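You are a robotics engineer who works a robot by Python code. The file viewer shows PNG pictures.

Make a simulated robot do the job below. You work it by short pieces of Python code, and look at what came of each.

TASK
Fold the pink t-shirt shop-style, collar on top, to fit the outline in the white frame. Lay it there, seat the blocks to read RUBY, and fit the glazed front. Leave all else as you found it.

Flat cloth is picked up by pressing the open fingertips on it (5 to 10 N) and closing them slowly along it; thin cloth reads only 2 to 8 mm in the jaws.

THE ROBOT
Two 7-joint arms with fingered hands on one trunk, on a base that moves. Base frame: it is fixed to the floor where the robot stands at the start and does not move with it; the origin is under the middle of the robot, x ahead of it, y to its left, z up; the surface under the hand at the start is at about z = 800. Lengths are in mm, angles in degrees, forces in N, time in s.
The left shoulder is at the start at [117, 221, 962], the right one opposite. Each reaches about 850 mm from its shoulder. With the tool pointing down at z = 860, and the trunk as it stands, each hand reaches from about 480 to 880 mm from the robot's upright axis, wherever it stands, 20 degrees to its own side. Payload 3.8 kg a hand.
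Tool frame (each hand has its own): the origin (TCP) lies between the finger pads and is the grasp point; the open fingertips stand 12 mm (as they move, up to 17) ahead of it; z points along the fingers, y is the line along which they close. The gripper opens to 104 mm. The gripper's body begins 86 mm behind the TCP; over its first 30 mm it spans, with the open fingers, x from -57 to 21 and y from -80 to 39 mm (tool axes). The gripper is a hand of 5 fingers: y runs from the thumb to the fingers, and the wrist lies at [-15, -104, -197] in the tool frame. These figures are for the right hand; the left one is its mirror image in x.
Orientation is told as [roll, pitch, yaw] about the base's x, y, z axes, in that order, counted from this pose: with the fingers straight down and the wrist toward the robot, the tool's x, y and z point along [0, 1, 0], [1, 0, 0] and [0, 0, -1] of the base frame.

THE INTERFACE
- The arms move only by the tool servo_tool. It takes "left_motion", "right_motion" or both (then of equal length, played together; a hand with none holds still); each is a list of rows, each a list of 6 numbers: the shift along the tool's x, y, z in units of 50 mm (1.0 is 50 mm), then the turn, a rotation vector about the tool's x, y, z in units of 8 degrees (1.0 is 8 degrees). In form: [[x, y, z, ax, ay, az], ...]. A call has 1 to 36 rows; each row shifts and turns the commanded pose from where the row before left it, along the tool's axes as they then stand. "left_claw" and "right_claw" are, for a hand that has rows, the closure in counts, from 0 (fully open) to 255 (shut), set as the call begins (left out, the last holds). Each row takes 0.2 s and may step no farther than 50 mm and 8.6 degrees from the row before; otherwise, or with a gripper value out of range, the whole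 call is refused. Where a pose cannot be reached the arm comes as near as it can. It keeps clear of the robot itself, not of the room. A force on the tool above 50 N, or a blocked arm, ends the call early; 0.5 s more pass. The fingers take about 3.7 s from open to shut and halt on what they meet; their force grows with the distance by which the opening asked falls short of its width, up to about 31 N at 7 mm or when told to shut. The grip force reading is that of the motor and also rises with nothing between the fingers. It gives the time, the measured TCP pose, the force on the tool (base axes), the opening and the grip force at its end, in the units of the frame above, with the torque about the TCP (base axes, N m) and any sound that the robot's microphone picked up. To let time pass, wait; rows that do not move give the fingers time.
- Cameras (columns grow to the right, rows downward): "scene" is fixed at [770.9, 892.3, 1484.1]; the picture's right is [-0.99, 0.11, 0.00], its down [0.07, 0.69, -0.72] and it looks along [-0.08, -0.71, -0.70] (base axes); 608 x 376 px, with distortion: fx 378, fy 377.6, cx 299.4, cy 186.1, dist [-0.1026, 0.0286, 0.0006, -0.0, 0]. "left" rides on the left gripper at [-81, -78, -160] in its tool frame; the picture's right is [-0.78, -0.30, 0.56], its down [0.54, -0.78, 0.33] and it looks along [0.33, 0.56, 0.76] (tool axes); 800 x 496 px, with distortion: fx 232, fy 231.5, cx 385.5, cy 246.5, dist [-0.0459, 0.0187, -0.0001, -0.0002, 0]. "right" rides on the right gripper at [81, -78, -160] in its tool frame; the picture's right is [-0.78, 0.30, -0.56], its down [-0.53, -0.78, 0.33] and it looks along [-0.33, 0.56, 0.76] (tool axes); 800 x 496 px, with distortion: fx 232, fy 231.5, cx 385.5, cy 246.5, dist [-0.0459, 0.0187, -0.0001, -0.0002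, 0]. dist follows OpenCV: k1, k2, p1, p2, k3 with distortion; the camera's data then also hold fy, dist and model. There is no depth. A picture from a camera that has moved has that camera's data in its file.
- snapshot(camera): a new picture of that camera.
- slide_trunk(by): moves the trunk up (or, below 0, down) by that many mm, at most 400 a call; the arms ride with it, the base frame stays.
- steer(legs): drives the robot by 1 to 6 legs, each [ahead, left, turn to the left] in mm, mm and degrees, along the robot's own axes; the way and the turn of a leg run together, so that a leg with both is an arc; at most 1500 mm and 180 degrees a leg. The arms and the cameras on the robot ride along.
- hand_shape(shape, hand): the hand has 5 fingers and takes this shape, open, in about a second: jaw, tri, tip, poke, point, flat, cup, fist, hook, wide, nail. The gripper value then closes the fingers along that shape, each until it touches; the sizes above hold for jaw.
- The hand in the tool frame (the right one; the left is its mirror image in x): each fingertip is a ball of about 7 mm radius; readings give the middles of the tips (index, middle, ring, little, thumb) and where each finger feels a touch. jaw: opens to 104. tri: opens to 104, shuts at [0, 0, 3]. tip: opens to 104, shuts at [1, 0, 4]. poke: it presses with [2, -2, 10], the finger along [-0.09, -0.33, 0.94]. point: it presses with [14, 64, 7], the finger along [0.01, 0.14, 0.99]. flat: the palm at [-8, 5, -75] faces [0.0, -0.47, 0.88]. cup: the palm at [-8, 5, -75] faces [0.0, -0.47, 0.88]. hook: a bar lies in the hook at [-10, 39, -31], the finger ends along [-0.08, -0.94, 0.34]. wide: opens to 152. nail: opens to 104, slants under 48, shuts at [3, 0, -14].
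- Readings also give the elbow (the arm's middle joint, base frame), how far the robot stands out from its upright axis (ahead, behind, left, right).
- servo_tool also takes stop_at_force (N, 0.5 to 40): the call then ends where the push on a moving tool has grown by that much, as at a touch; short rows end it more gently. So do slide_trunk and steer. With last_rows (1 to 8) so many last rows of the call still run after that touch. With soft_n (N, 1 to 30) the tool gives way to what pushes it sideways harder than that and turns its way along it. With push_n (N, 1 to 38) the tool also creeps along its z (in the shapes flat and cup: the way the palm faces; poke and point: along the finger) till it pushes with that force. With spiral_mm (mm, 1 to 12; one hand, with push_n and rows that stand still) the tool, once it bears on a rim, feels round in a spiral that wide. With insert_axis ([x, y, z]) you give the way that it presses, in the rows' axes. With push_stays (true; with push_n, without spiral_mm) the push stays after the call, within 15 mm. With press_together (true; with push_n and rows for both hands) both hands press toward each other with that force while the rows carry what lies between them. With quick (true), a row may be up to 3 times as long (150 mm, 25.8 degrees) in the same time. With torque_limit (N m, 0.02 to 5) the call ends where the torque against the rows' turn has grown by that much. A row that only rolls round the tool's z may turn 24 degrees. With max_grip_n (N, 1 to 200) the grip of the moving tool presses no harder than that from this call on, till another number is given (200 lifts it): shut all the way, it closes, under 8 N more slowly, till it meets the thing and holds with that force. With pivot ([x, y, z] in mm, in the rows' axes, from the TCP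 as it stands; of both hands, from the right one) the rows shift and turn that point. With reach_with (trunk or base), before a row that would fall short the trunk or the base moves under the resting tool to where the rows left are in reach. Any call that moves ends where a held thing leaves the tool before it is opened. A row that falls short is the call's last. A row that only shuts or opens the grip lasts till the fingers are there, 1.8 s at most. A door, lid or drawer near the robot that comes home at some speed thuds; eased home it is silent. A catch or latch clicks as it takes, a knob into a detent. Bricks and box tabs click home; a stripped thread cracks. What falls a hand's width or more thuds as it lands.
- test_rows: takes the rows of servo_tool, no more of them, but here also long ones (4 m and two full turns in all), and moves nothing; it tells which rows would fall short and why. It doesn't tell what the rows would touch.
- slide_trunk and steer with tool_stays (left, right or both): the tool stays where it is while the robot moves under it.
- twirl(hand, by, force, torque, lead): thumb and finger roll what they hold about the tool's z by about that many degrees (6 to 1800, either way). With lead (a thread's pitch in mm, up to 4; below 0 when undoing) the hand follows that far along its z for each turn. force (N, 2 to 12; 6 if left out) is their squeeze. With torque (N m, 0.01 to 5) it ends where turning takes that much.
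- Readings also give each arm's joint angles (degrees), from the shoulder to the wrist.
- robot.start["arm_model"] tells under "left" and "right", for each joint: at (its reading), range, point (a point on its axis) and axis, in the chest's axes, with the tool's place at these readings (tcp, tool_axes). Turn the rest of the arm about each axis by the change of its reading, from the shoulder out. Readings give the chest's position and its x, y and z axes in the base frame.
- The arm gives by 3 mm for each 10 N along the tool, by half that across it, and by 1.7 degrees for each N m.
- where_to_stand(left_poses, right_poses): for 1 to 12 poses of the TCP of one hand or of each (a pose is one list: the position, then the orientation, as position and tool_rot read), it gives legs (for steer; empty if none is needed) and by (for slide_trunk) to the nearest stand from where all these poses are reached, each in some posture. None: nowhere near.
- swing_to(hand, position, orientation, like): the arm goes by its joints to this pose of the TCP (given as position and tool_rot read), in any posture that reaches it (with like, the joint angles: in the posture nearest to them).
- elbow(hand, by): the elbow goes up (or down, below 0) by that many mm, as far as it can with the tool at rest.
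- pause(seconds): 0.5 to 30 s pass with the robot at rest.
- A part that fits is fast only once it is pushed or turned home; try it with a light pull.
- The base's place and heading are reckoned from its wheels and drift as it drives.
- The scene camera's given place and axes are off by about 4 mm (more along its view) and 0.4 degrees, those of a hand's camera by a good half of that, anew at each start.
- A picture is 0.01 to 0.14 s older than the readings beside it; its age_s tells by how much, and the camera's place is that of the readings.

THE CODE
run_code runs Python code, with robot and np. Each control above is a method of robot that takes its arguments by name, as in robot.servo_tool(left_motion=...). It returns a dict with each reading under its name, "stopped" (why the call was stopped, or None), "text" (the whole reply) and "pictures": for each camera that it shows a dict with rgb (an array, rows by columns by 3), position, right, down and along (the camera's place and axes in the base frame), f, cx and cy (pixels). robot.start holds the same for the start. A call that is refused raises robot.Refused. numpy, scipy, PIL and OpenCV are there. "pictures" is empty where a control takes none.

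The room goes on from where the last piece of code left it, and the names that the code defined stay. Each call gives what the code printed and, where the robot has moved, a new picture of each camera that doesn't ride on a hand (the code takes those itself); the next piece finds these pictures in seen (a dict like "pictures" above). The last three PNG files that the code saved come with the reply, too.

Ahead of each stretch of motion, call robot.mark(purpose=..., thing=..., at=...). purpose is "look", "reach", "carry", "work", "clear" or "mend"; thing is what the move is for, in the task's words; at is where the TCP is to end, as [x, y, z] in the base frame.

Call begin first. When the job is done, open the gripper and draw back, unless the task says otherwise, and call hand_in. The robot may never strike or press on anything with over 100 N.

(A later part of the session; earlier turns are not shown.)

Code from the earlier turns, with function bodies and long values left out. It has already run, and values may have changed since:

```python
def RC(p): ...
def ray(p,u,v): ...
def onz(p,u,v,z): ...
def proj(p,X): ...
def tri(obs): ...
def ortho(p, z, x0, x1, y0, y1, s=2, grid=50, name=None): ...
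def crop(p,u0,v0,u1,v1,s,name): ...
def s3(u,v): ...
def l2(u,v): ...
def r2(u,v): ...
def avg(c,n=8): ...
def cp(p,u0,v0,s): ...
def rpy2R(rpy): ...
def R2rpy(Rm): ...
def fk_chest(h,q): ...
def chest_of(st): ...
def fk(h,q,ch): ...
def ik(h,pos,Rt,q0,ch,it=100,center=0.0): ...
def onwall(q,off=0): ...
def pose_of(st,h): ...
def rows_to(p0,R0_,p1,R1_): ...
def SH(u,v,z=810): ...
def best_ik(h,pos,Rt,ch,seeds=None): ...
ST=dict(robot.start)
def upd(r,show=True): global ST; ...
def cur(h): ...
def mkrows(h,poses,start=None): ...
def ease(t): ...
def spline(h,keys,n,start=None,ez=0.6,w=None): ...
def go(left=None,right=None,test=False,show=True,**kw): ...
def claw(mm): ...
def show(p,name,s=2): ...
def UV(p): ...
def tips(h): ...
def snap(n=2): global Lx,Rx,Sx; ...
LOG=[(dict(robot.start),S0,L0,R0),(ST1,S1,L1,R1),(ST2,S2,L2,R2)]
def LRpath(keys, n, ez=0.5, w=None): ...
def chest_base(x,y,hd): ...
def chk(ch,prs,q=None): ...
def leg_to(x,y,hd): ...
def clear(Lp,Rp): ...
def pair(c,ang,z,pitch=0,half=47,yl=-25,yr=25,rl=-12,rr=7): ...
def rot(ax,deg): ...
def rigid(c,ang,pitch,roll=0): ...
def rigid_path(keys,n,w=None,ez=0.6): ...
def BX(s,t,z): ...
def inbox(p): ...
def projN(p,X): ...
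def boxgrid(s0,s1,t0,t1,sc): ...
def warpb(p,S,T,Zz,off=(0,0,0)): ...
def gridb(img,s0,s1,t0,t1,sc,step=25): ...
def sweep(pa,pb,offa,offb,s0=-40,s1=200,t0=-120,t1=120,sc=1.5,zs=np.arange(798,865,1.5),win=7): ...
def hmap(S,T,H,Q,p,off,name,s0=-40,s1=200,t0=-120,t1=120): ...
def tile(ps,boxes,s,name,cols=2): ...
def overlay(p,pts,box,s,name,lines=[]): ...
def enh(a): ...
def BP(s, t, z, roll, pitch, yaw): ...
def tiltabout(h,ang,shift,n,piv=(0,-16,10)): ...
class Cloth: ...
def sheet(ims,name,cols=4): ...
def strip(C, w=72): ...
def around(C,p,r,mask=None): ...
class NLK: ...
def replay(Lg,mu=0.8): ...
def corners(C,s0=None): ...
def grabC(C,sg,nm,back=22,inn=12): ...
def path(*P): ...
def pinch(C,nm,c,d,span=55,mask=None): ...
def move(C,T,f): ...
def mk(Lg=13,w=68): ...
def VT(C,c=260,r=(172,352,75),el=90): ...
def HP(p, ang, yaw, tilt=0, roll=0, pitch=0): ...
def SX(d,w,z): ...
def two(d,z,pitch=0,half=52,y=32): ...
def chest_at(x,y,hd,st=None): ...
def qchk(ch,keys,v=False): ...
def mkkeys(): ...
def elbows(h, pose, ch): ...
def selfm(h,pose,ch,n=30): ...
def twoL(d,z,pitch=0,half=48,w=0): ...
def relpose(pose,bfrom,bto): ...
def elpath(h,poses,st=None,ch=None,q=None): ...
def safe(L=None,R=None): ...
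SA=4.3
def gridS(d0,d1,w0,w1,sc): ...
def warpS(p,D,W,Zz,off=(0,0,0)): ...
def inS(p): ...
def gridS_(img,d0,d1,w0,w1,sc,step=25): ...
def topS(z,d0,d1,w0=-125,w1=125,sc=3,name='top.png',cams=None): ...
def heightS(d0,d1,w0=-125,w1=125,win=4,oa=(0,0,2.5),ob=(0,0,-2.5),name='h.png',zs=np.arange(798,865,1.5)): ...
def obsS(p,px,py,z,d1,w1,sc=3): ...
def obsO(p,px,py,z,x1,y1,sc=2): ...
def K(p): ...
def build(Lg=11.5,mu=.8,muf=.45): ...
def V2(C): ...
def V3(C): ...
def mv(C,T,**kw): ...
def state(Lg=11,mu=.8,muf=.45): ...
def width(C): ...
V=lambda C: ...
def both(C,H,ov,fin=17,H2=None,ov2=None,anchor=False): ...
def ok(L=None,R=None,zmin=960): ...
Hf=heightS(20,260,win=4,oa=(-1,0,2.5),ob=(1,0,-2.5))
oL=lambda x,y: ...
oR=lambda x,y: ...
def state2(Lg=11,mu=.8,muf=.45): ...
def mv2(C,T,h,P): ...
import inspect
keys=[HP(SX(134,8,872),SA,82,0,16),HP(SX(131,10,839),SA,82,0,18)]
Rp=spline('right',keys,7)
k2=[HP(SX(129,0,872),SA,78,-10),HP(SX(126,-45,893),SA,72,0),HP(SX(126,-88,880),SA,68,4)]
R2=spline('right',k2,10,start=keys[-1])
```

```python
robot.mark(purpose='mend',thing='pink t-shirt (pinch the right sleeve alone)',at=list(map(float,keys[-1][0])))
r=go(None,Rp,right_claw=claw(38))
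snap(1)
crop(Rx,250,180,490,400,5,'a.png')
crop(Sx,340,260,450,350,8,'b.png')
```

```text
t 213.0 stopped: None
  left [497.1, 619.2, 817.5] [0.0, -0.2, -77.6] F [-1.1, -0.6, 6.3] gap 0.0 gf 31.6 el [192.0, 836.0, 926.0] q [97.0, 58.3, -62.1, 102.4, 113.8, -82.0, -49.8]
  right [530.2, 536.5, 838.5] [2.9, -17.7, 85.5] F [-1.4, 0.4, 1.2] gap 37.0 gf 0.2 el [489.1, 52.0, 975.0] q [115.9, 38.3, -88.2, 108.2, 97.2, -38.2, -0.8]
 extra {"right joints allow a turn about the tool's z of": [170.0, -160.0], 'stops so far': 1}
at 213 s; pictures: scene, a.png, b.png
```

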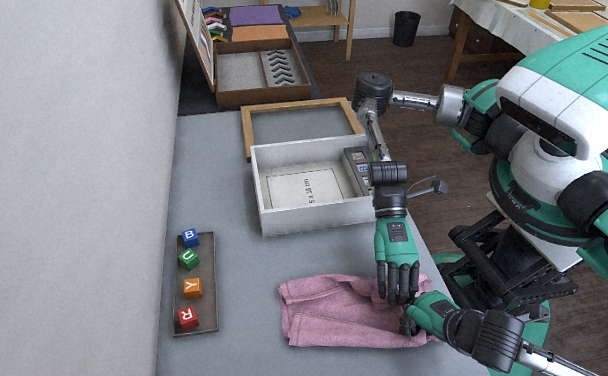

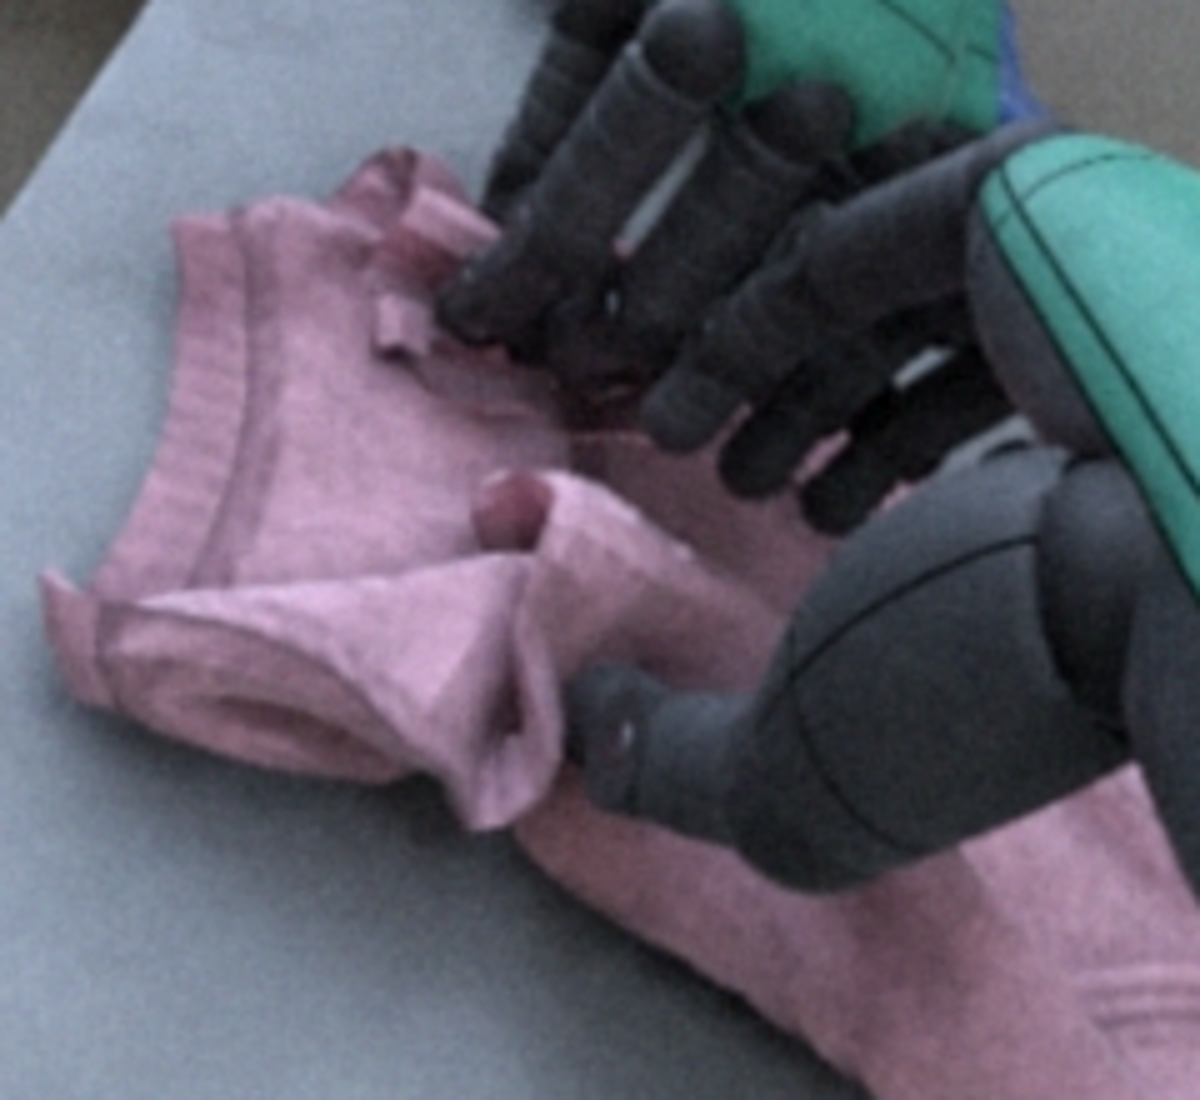

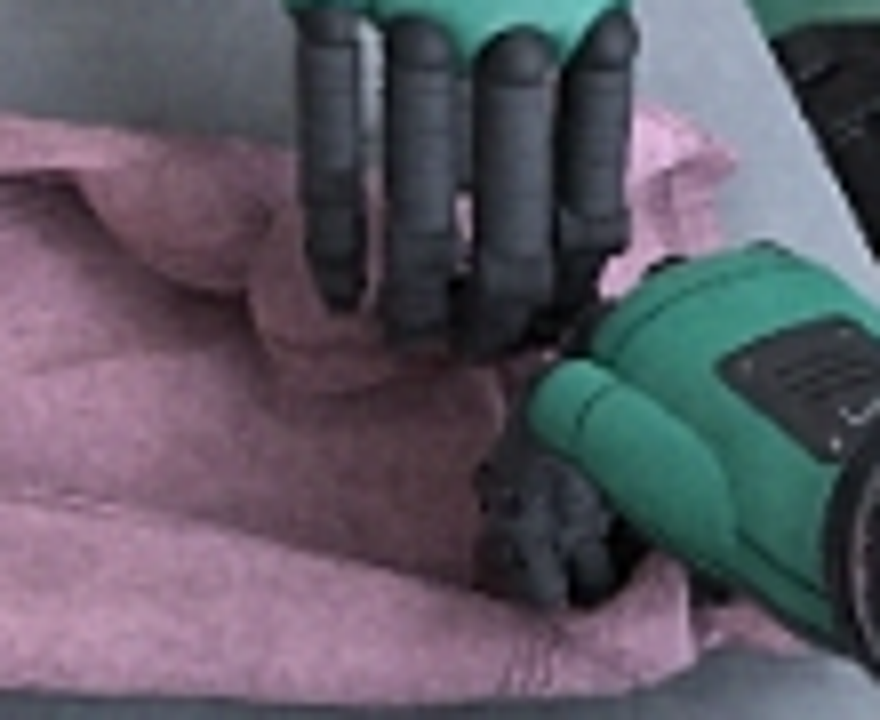

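```python
Ra=LOG[-2][3]
for a,b in (((359,275.5),(320.8,256.7)),((352.4,282.4),(316.7,262)),((345.5,345),(303.5,311.5)),((259,294.5),(242,271))):
    X,res=tri([(Rx,*a),(Ra,*b)]); print(inS(X),res)
p,R=cur('right'); print([inS(p+R@np.array(t)) for t in ST['right_fingertips']])
```

```text
[109.6  17.4 837. ] [1.5, 1.5]
[109.2  15.4 827.8] [1.1, 1.1]
[109.9 -38.  828.7] [0.1, 0.1]
[ 48.3 -13.  812.1] [0.3, 0.3]
[array([129.3,  35.3, 843.3]), array([145.8,  33.7, 841.7]), array([163.8,  30. , 845. ]), array([178.9,  25.3, 856.9]), array([127. , -15.1, 827.6])]
at 213 s; pictures: none, as the robot has not moved
```

```python
kk=HP(SX(128,12,830),SA,82,0,17)
Rp=spline('right',[kk],3)+[kk]*6
print(clear([cur('left')]*9,Rp))
r=go(None,Rp,right_claw=255)
snap(1)
crop(Rx,250,180,490,400,5,'a.png')
crop(Sx,340,260,450,350,8,'b.png')
```

```text
[42, 38, 35, 35, 35, 35, 35, 35, 35]
t 215.2 stopped: None
  left [497.1, 619.2, 817.5] [0.0, -0.2, -77.6] F [-1.0, -0.5, 6.5] gap 0.0 gf 31.4 el [192.0, 836.0, 926.0] q [97.0, 58.3, -62.1, 102.4, 113.8, -82.0, -49.8]
  right [527.0, 539.9, 830.6] [2.4, -16.7, 86.1] F [-1.3, 0.0, 1.6] gap 0.0 gf 30.9 el [490.0, 56.9, 974.9] q [115.8, 37.3, -88.9, 108.0, 96.0, -38.4, -0.3]
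 extra {'left_mean force': [-1.02, -0.51, 6.52], 'right_mean force': [-1.33, 0.12, 1.61], "right joints allow a turn about the tool's z of": [170.0, -160.0], 'stops so far': 1}
at 216 s; pictures: scene, a.png, b.png
```

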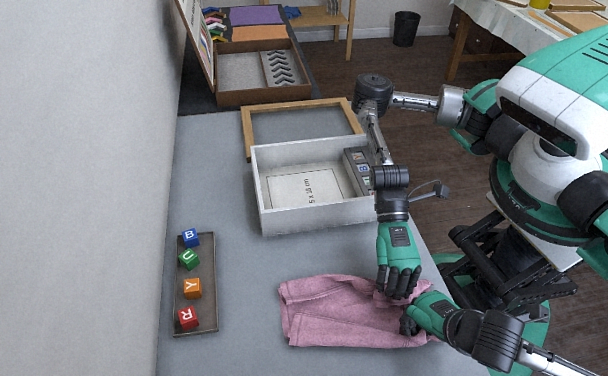

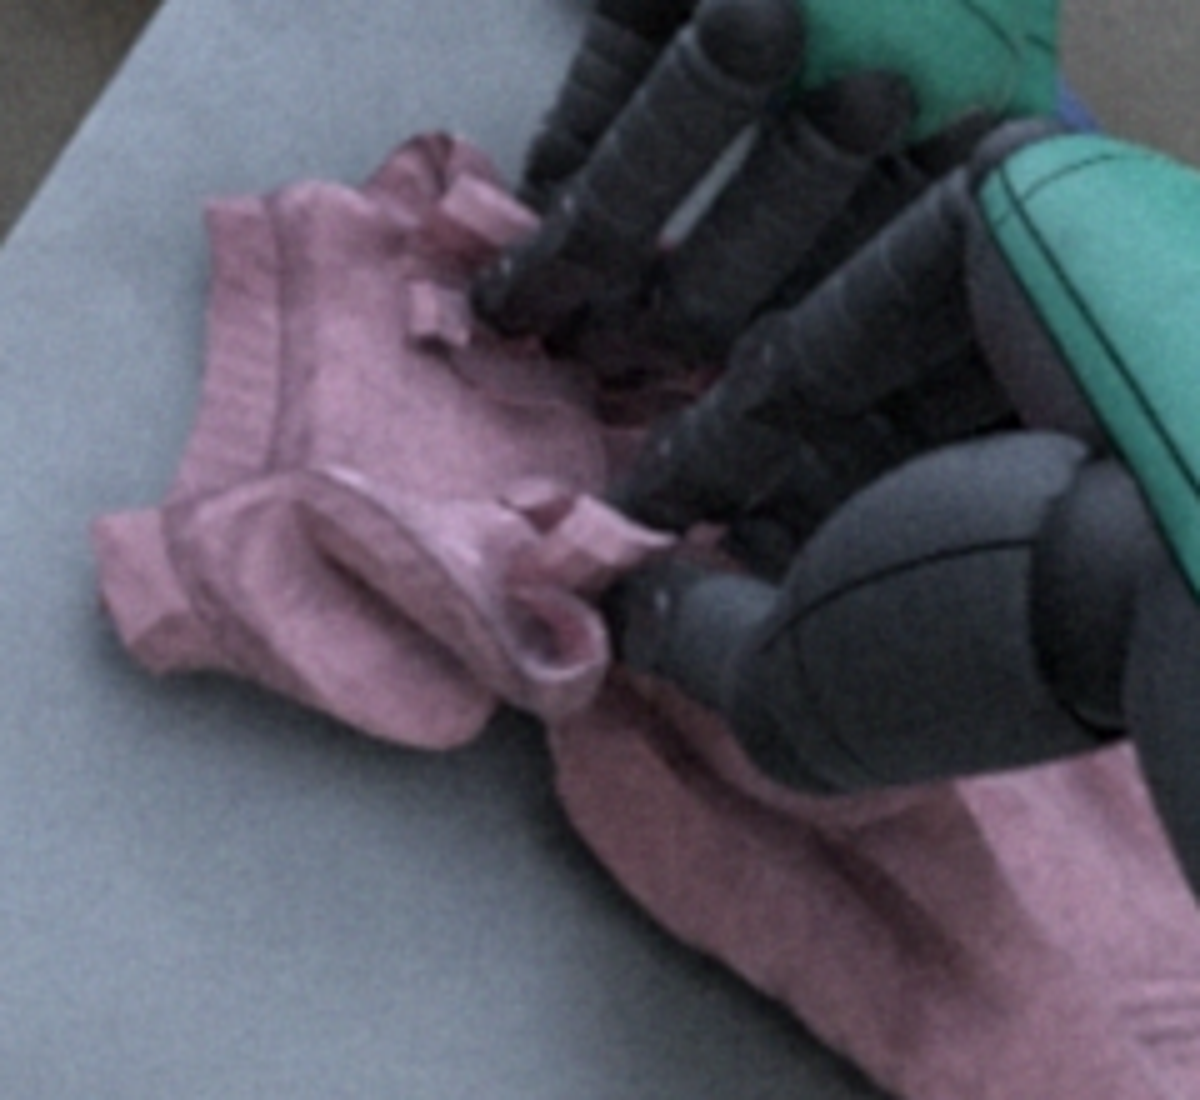

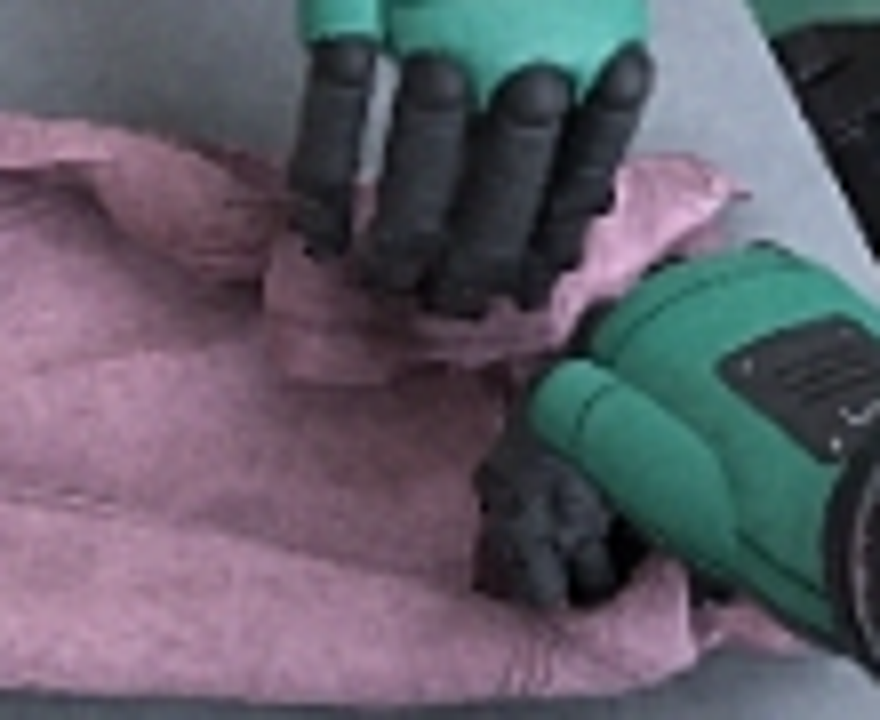

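```python
k2=[HP(SX(127,2,868),SA,78,-12),HP(SX(126,-45,890),SA,72,-2)]
Rp=spline('right',k2,8)
if ok(None,Rp,955):
    robot.mark(purpose='mend',thing='pink t-shirt (draw the right sleeve out straight)',at=list(map(float,k2[-1][0])))
    r=go(None,Rp)
    snap(2)
    crop(Rx,230,180,490,420,5,'a.png')
    crop(Sx,300,230,460,360,7,'b.png')
    crop(Lx,280,100,480,330,5,'c.png')
```

```text
right err 0.0 lowest elbow [490.  58. 983.] max y 60.0 end [ 479.   48. 1028.] q end [128.  39. -87. 110.  98. -60.  14.] max q4 110.0
t 217.7 stopped: None
  left [497.1, 619.2, 817.5] [0.0, -0.2, -77.6] F [-0.9, -0.9, 6.7] gap 0.0 gf 30.8 el [192.1, 835.1, 927.0] q [96.8, 58.3, -62.2, 102.3, 113.7, -81.9, -49.9]
  right [528.9, 481.2, 889.7] [-0.2, -2.2, 76.3] F [-0.7, 1.3, -0.2] gap 0.0 gf 30.9 el [476.9, 46.0, 1036.0] q [129.9, 38.9, -88.8, 110.0, 98.3, -58.5, 13.7]
 extra {"right joints allow a turn about the tool's z of": [180.0, -150.0], 'stops so far': 1}
at 218 s; pictures: scene, a.png, b.png, c.png
```

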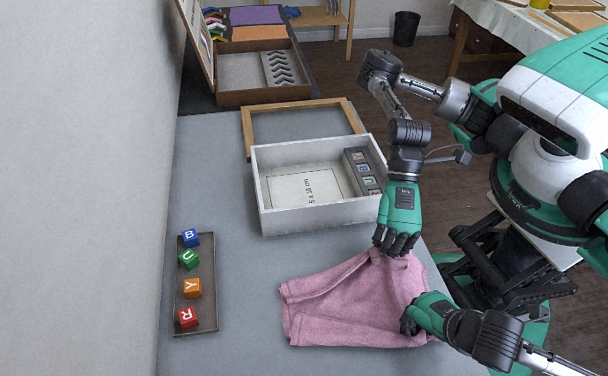

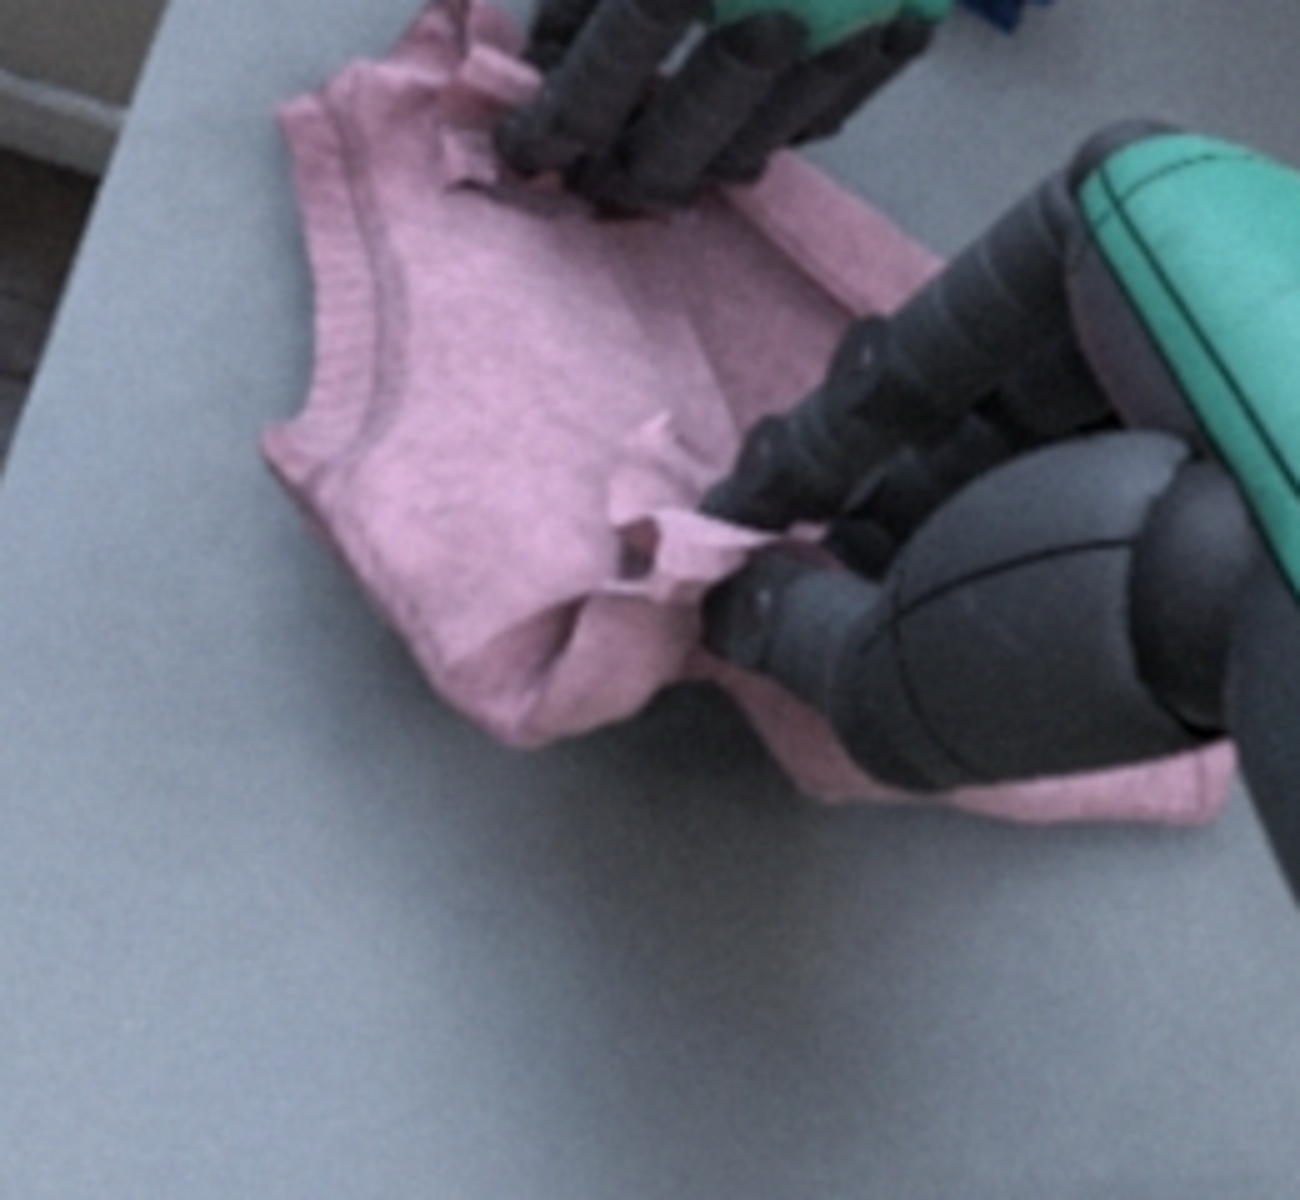

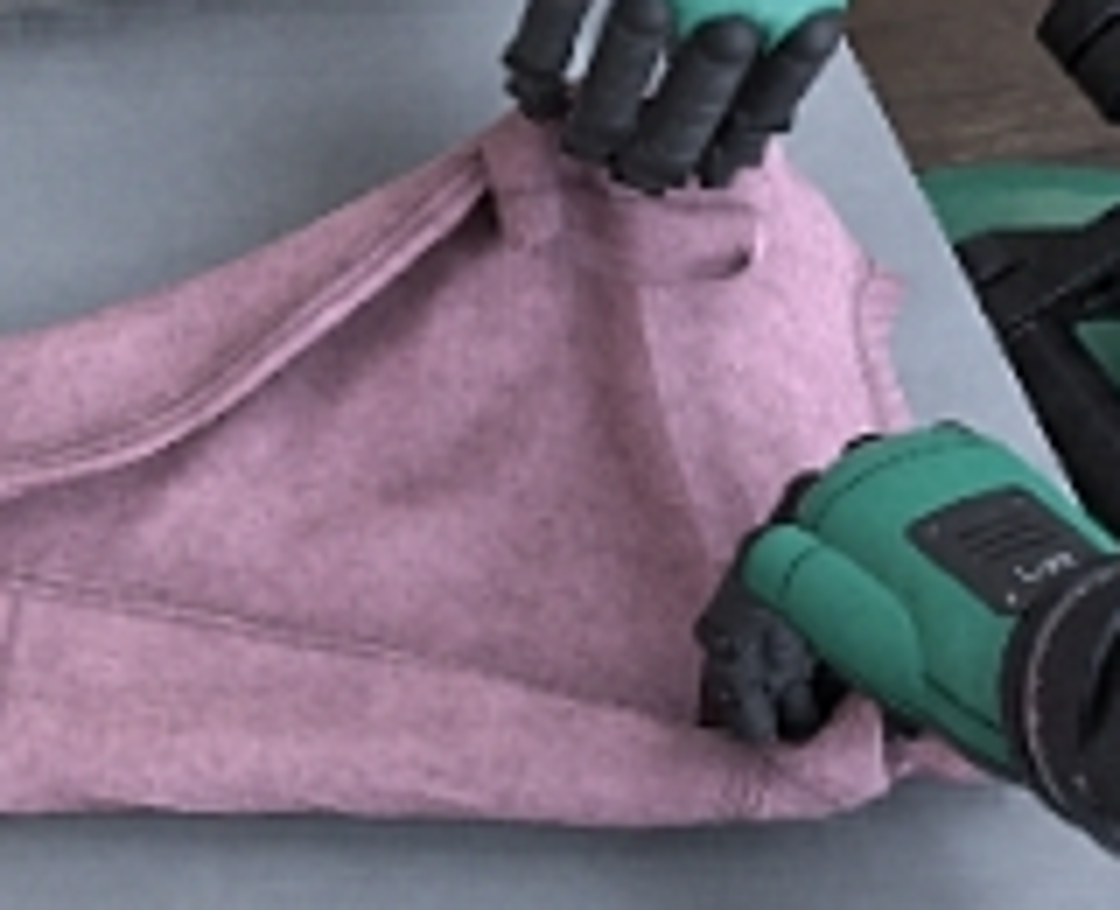

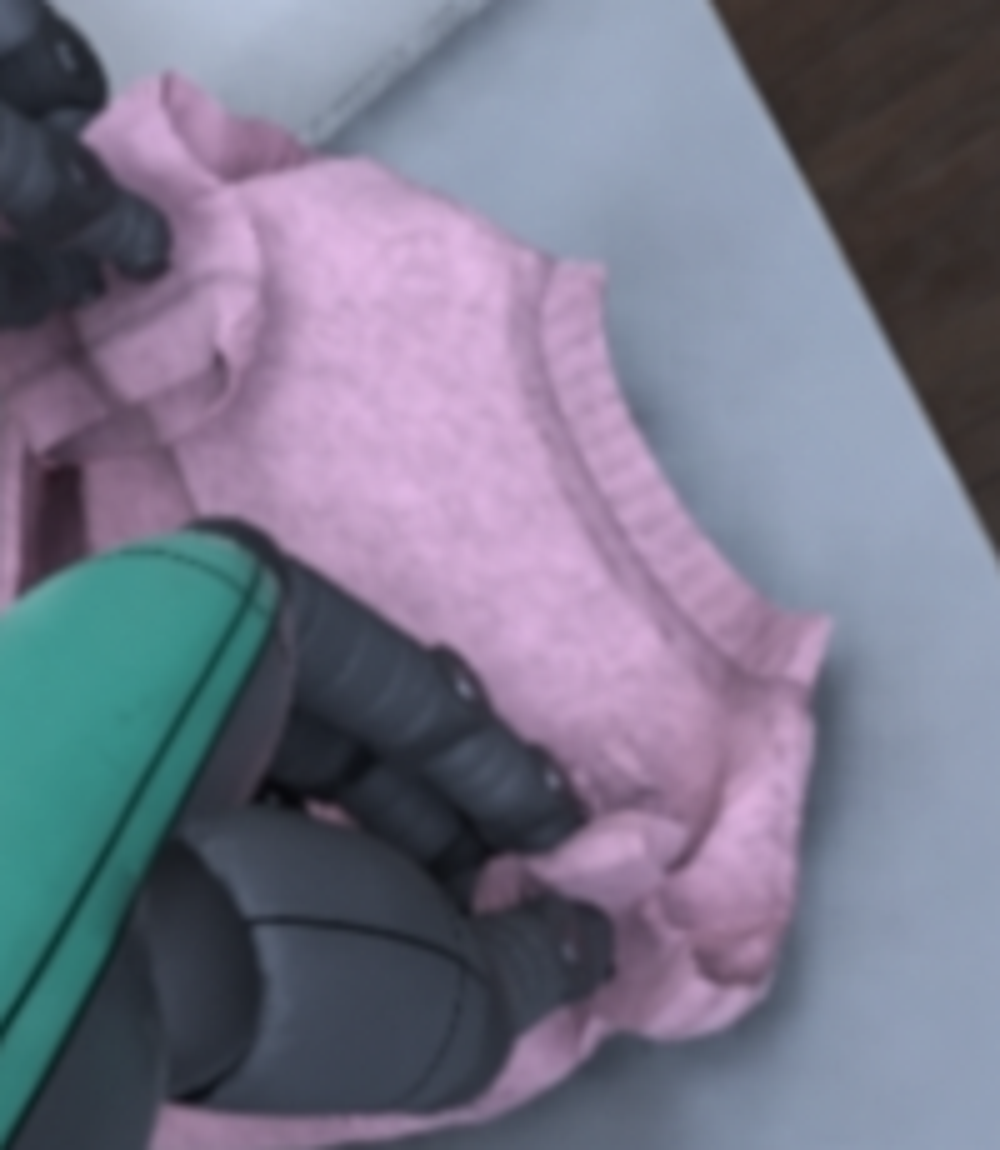

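```python
ka=[HP(SX(124,-59,858),SA,78,0,-2),HP(SX(123,-66,816),SA,82,0,-3)]
Ra_=spline('right',ka,7)
kb=[HP(SX(124,-126,816),SA,82,0,-3)]
Rb_=[ka[-1]]+spline('right',kb,13,start=ka[-1],ez=0.3)
ok(None,Ra_+Rb_,955)
p,R=kb[-1]
for nm,t in (('thumb outer',[0,-52,-45]),('body',[0,-80,-90]),('cam',[81,-78,-160]),('wrist',[-15,-104,-197])): 
    X=p+R@np.array(t); print(nm,X.round(),inbox(X) if 'inbox' in globals() else '')
```

```text
right err 0.0 lowest elbow [458. -12. 999.] max y 45.0 end [458. -12. 999.] q end [124.  52. -93. 116. 102. -59.  -7.] max q4 116.0
thumb outer [530. 352. 864.] [-50.  141.3 863.6]
body [528. 326. 910.] [-53.9 116.  910. ]
cam [447. 337. 979.] [-133.8  132.9  979.2]
wrist [ 541.  307. 1018.] [ -42.4   95.8 1018.2]
at 218 s; pictures: none, as the robot has not moved
```

```python
robot.mark(purpose='mend',thing='pink t-shirt (smooth the right sleeve outward)',at=list(map(float,kb[-1][0])))
r=go(None,Ra_)
p0,R0_=cur('right'); kb=[HP(SX(124,-126,p0[2]),SA,82,0,-3)]
Rb_=[(p0,R0_)]+spline('right',kb,13,ez=0.3)
r=go(None,Rb_,right_claw=claw(38),push_n=4)
snap(2)
crop(Rx,200,150,500,420,4,'a.png')
crop(Sx,265,215,465,365,6,'b.png')
topS(803,-10,420,-190,160,2,'c.png',cams=(Lx,Rx,Sx))
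```

```text
t 219.8 stopped: None
  left [497.2, 619.2, 817.5] [0.0, -0.2, -77.6] F [-0.6, -0.7, 6.3] gap 0.0 gf 31.3 el [191.9, 835.0, 928.1] q [96.8, 58.3, -62.2, 102.3, 113.7, -81.9, -50.0]
  right [527.0, 461.7, 816.1] [-0.4, 2.7, 86.1] F [-0.5, 0.6, 2.4] gap 0.0 gf 30.4 el [482.1, 40.9, 1007.0] q [123.4, 40.2, -92.8, 110.5, 99.4, -56.9, -0.4]
 extra {"right joints allow a turn about the tool's z of": [190.0, -160.0], 'stops so far': 1}
t 223.9 stopped: None
  left [497.1, 619.2, 817.5] [0.1, -0.2, -77.6] F [-0.3, -1.1, 6.3] gap 0.0 gf 30.8 el [191.9, 835.0, 928.1] q [96.8, 58.3, -62.2, 102.3, 113.7, -81.8, -50.0]
  right [532.9, 401.0, 813.7] [-0.5, 2.9, 86.7] F [-0.6, 2.0, 4.0] gap 35.6 gf 0.1 el [459.0, -12.1, 994.0] q [121.7, 51.7, -91.0, 116.4, 101.6, -59.2, -7.2]
 extra {"right joints allow a turn about the tool's z of": [200.0, -160.0], 'stops so far': 1}
at 224 s; pictures: scene, a.png, b.png
```

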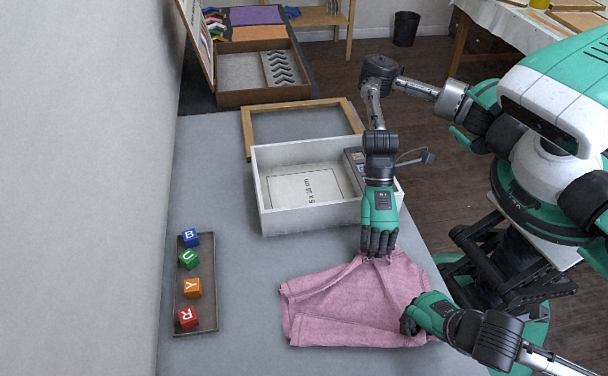

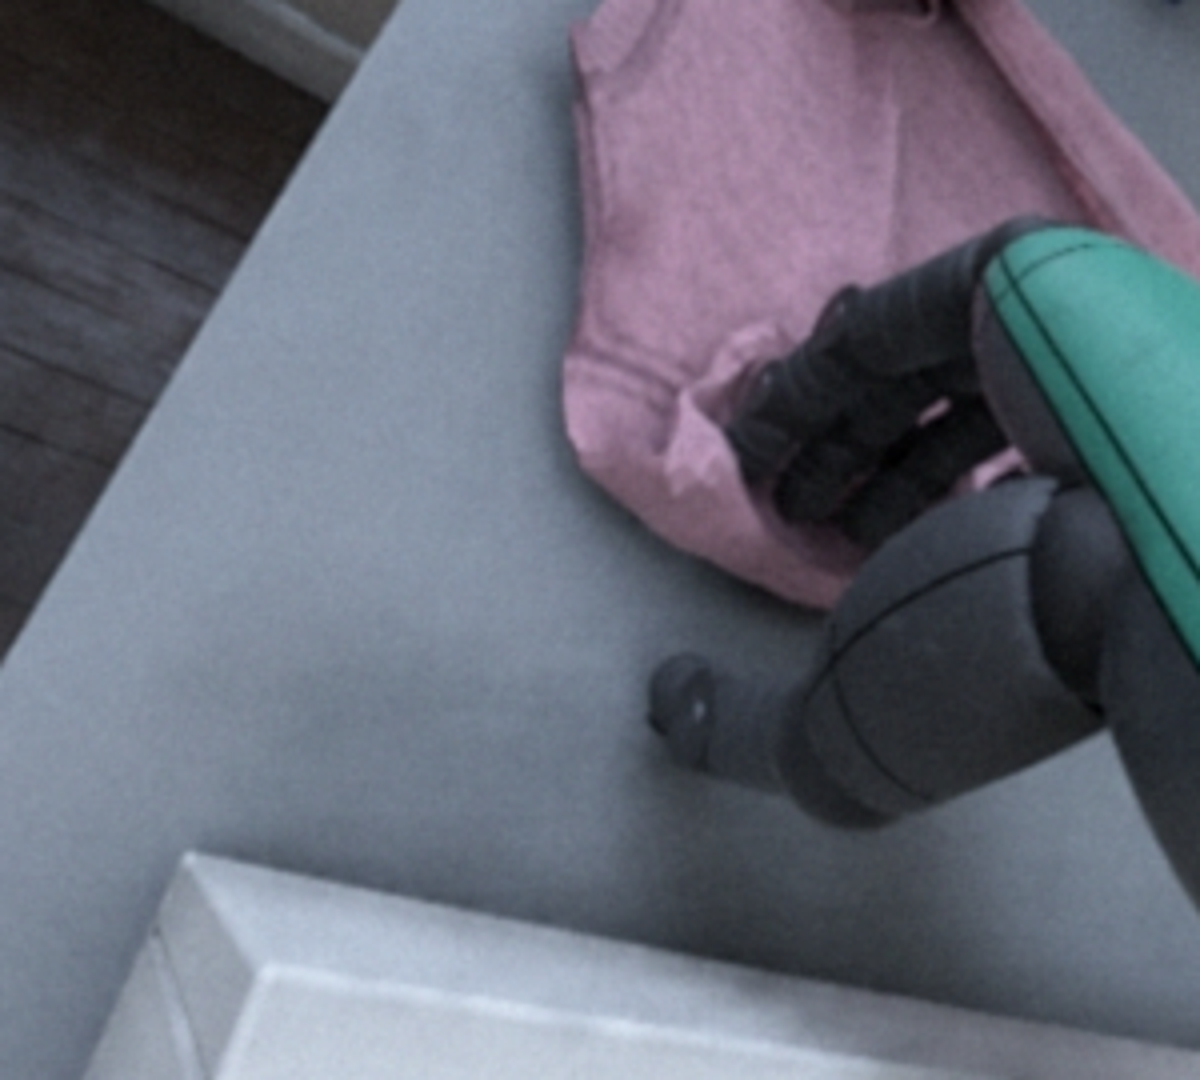

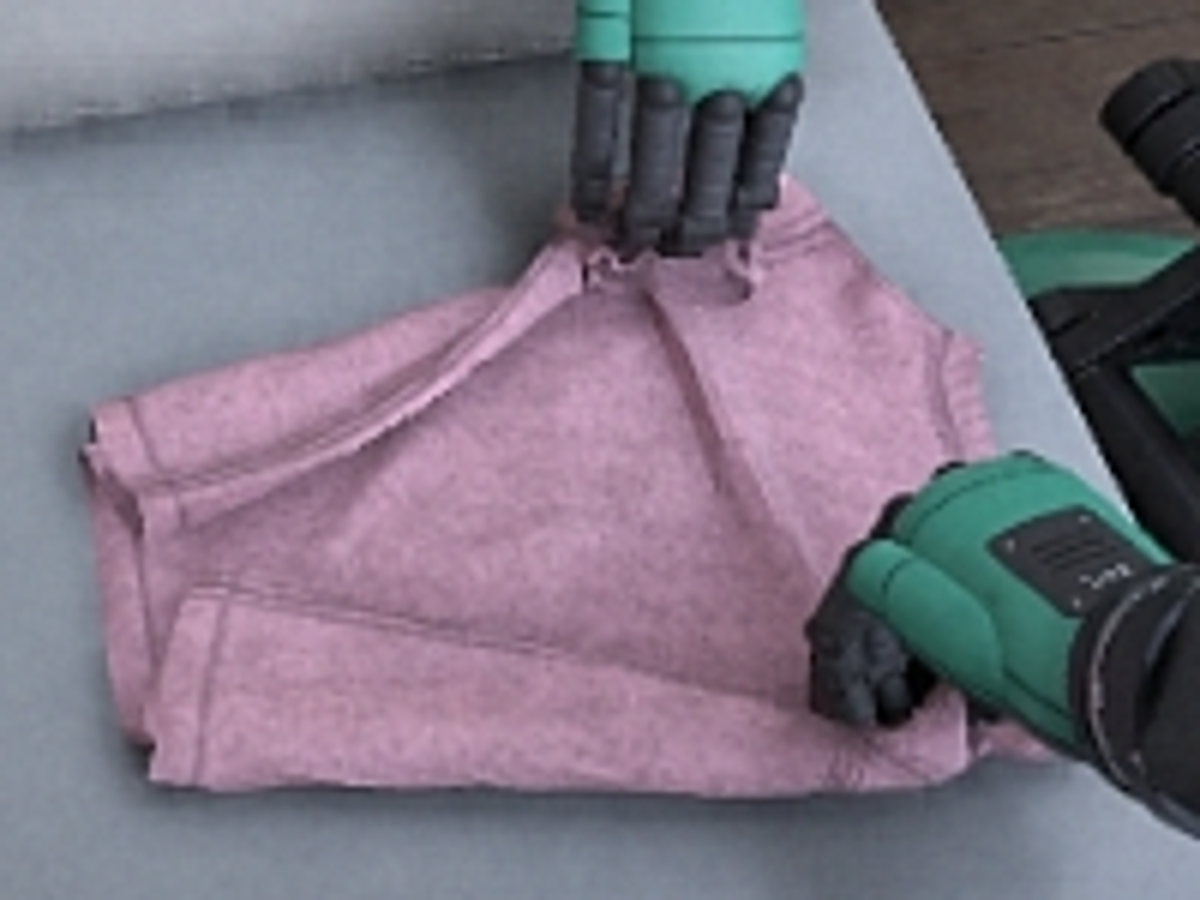

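View c.png

```text
The path c.png is not an absolute path, it should start with `/`. Maybe you meant /c.png?
```

```python
topS(803,20,240,-180,20,4,'d.png',cams=(Rx,Sx))
print(inS(ST['right_position']))
p,R=cur('right'); print([inS(p+R@np.array(t)) for t in ST['right_fingertips']])
```

```text
[ 123.8 -126.1  813.7]
[array([ 121.3, -100.5,  807.4]), array([ 138.8, -103. ,  808.9]), array([ 153.9, -102.9,  812.4]), array([ 170.4, -103.9,  824.7]), array([ 120. , -152.7,  811.9])]
at 224 s; pictures: d.png
```

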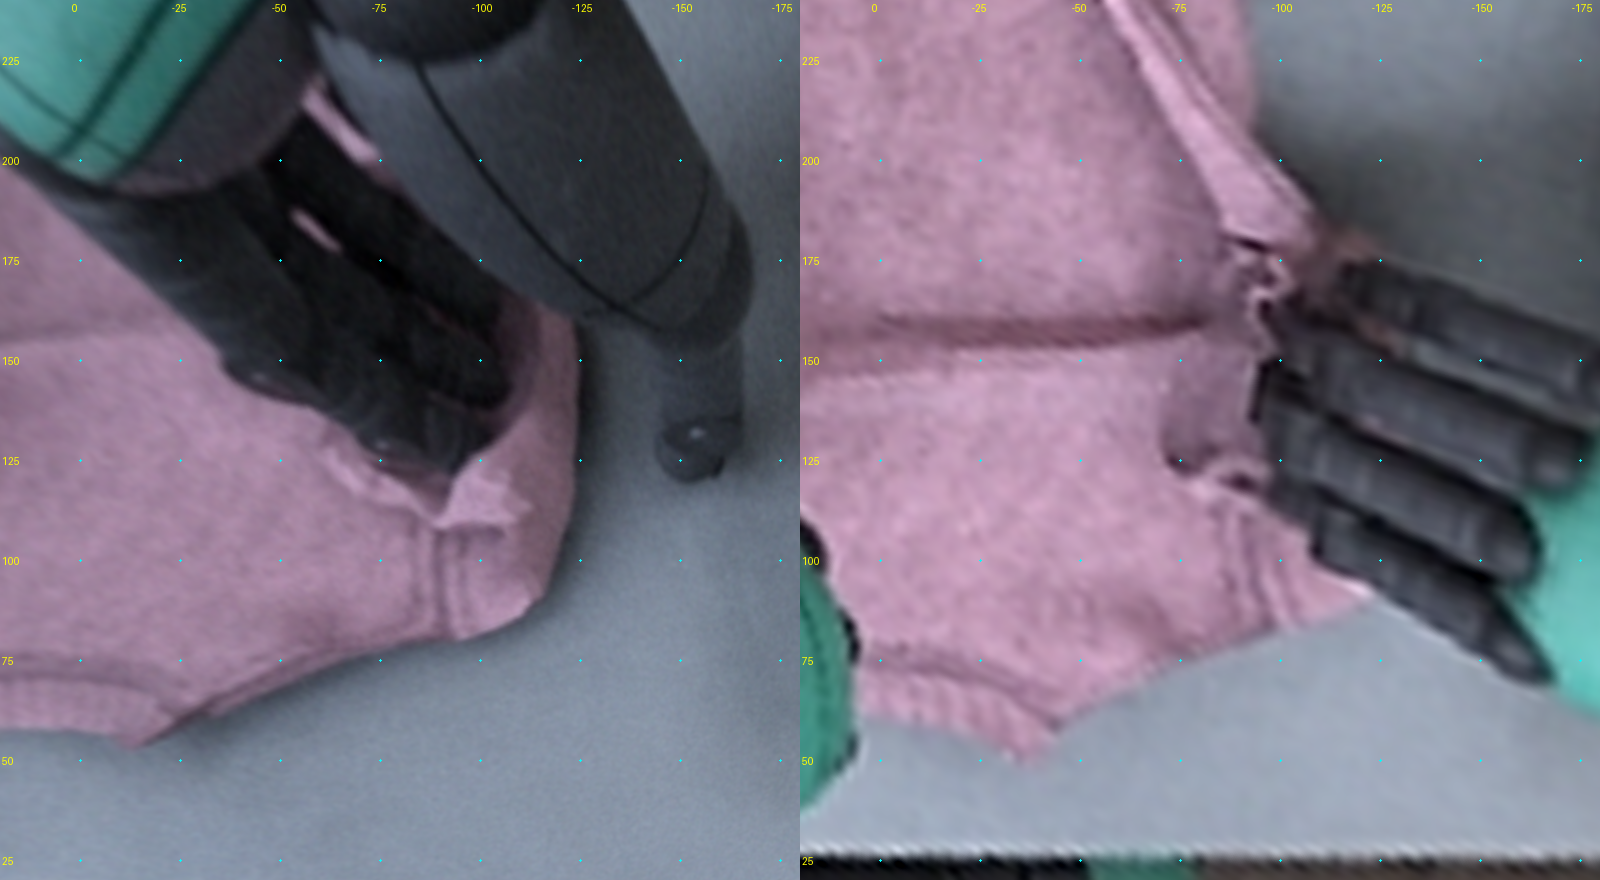

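```python
p0,R0_=cur('right')
kk=HP(SX(124,-124,p0[2]),SA,82,0,5)
Rp=spline('right',[kk],3)+[kk]*7
robot.mark(purpose='mend',thing='pink t-shirt (pinch the right sleeve alone)',at=list(map(float,kk[0])))
r=go(None,Rp,right_claw=255,push_n=5)
snap(2)
crop(Rx,250,200,470,380,5,'a.png')
crop(Sx,320,215,445,315,8,'b.png')
print(ST['right_fingertips'])
```

```text
t 226.2 stopped: None
  left [497.1, 619.2, 817.5] [0.1, -0.2, -77.6] F [-0.4, -0.9, 6.2] gap 0.0 gf 31.1 el [191.9, 835.0, 928.1] q [96.8, 58.3, -62.2, 102.3, 113.7, -81.8, -50.0]
  right [533.4, 403.1, 811.8] [0.9, -4.9, 85.8] F [-0.6, 0.8, 4.5] gap 0.0 gf 30.8 el [447.0, -32.9, 978.8] q [117.6, 56.7, -89.3, 119.0, 102.6, -51.8, -9.9]
 extra {'left_mean force': [-0.61, -0.92, 6.26], 'right_mean force': [-0.84, 1.16, 3.07], "right joints allow a turn about the tool's z of": [200.0, -170.0], 'stops so far': 1}
[[6.9, 3.1, 4.7], [-11.7, 3.2, 4.0], [-28.4, 0.5, 0.8], [-42.4, 2.2, -12.0], [-1.6, -5.1, 3.5]]
at 226 s; pictures: scene, a.png, b.png
```

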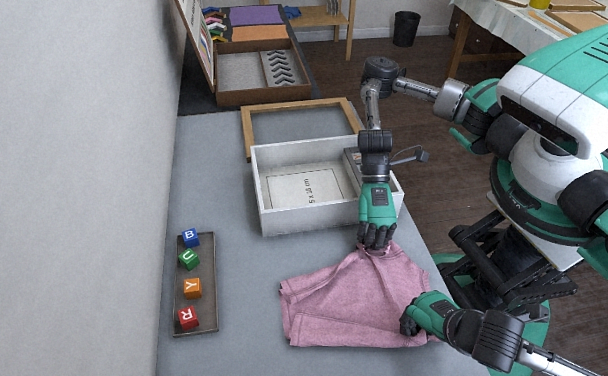

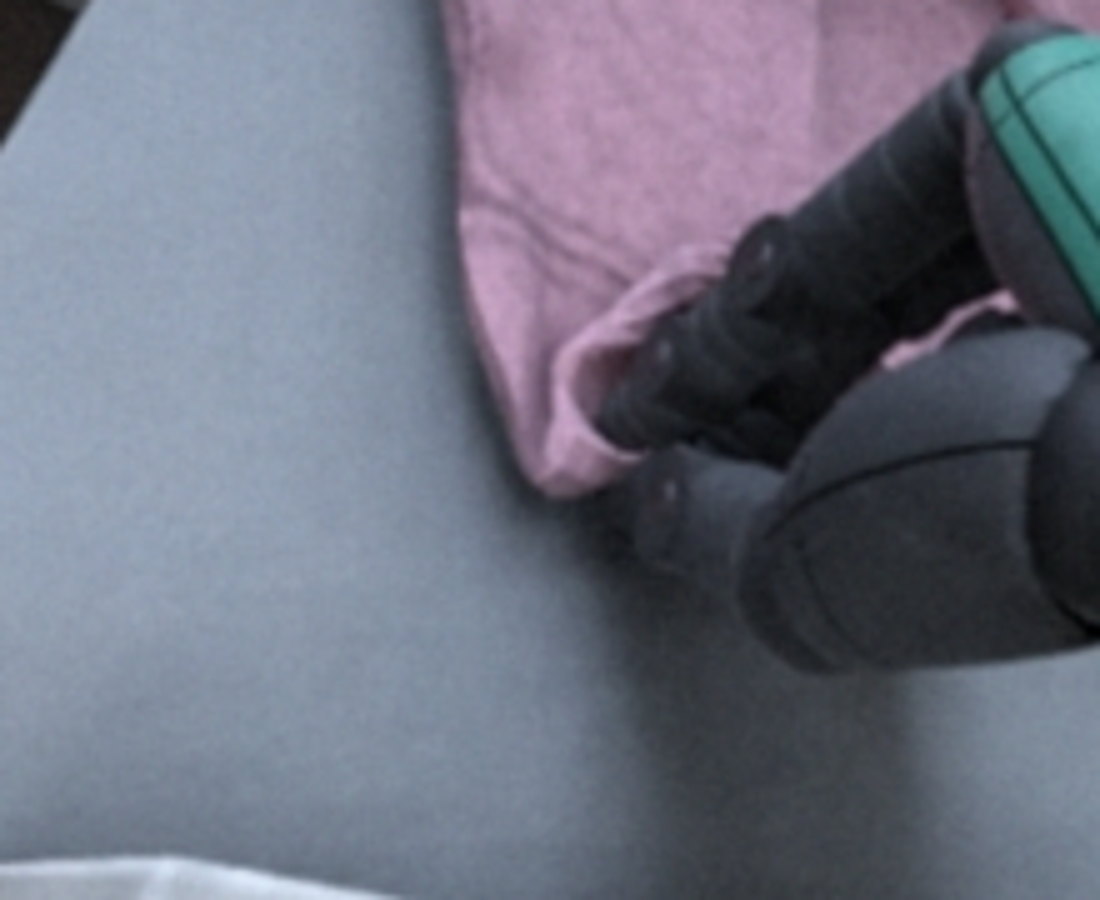

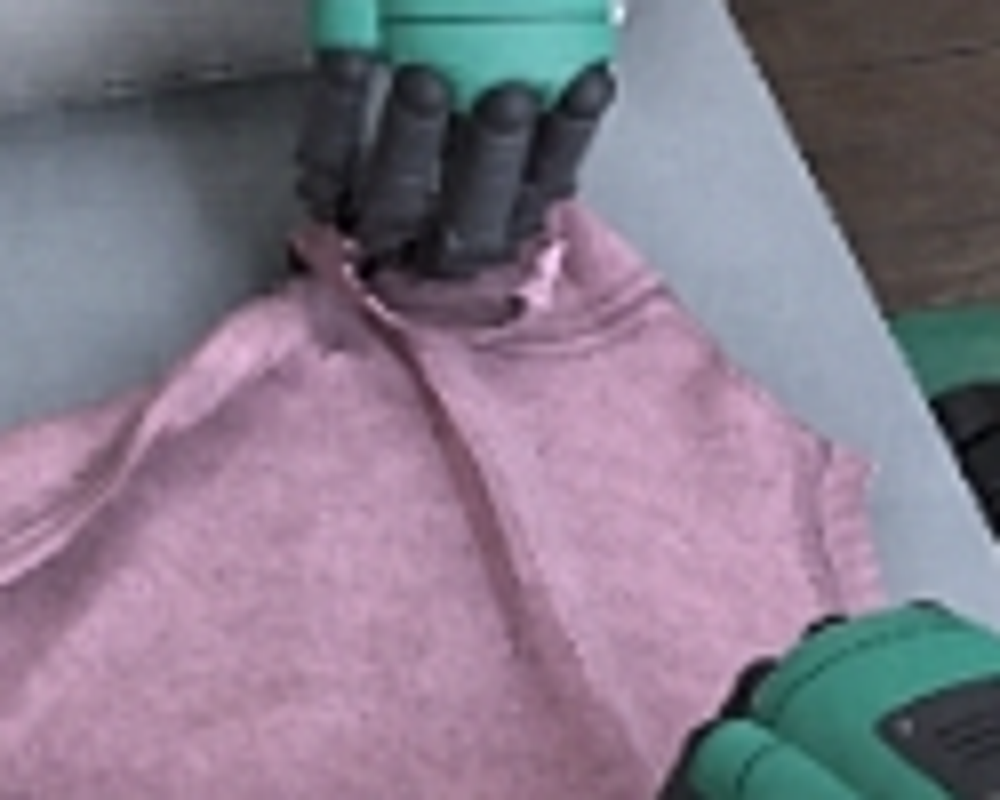

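```python
for i in (5,6,16,17,29,30,32,33,44,45,52,58,59):
    if i<len(LOG): st=LOG[i][0]; print(i,st['left_fingertips'][0],st['left_fingertips'][1],st['left_fingertips'][4],'|',st['right_fingertips'][0],st['right_fingertips'][1],st['right_fingertips'][4])
topS(803,0,400,-190,280,1.4,'d.png',cams=(Lx,Rx,Sx))
show(Lx,'a.png',1.6)
```

```text
5 [-6.2, 4.0, 4.7] [7.1, 4.8, 3.5] [-0.7, -10.8, 4.6] | [5.5, 5.2, 5.0] [-6.9, 4.3, 5.2] [0.8, -9.0, 3.6]
6 [-6.2, 4.0, 4.7] [7.1, 4.8, 3.5] [-0.7, -10.8, 4.6] | [5.5, 5.2, 5.0] [-6.8, 5.2, 4.3] [0.8, -9.0, 3.6]
16 [-7.5, 7.7, 5.0] [12.1, 7.1, 2.4] [-0.7, -5.9, 2.1] | [6.3, 7.0, 6.5] [-11.1, 9.7, 2.1] [0.8, -7.9, 2.7]
17 [-7.1, 6.1, 4.7] [11.9, 6.2, 2.7] [0.2, -5.5, 1.8] | [6.3, 7.0, 6.5] [-11.1, 9.7, 2.1] [0.2, -7.9, 1.5]
29 [-6.3, -3.2, 2.3] [12.1, -0.8, 3.1] [1.8, 2.3, -1.2] | [7.4, 0.2, 2.9] [-11.1, 0.6, 4.2] [-0.8, 3.5, 0.1]
30 [-4.0, -0.9, 3.6] [12.0, 2.7, 4.4] [3.8, 0.6, 0.9] | [8.3, 2.3, 4.6] [-11.0, 0.6, 4.5] [-0.6, 2.0, -0.3]
32 [-5.7, 0.3, 2.7] [8.3, 1.5, 2.5] [1.4, -15.2, 1.9] | [5.4, -0.7, 3.7] [-11.9, 0.0, 3.8] [-0.8, -15.9, 2.3]
33 [-6.0, 0.9, 3.5] [11.9, 0.4, 3.7] [1.3, -13.9, 2.3] | [5.4, -0.7, 3.7] [-11.9, 0.0, 3.8] [-1.3, -15.3, 2.0]
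44 [-7.3, 5.0, 4.4] [6.8, 2.8, 4.9] [-1.3, -7.6, 3.7] | [6.7, 2.9, 3.8] [-10.4, 2.2, 4.8] [0.3, -8.3, 2.9]
45 [-7.3, 5.0, 4.4] [6.8, 2.8, 4.9] [-1.3, -7.6, 3.7] | [6.7, 2.9, 3.8] [-10.1, 2.2, 4.4] [0.3, -8.3, 2.9]
52 [-6.1, 13.8, 4.1] [11.2, 11.0, 4.7] [-0.3, -5.1, 3.9] | [5.1, 14.2, 4.4] [-10.3, 10.9, 4.9] [0.2, -2.8, 2.8]
58 [-5.5, 14.8, 4.9] [12.3, 9.6, 4.1] [-0.4, 1.1, 0.8] | [7.2, 2.6, 4.3] [-13.5, 2.4, 3.6] [-0.2, -10.0, 2.7]
59 [-5.5, 14.8, 4.9] [12.3, 9.6, 4.1] [-0.4, 1.1, 0.8] | [6.7, 4.4, 4.8] [-13.5, 2.4, 3.6] [-0.7, -8.6, 3.3]
at 226 s; pictures: d.png, a.png
```

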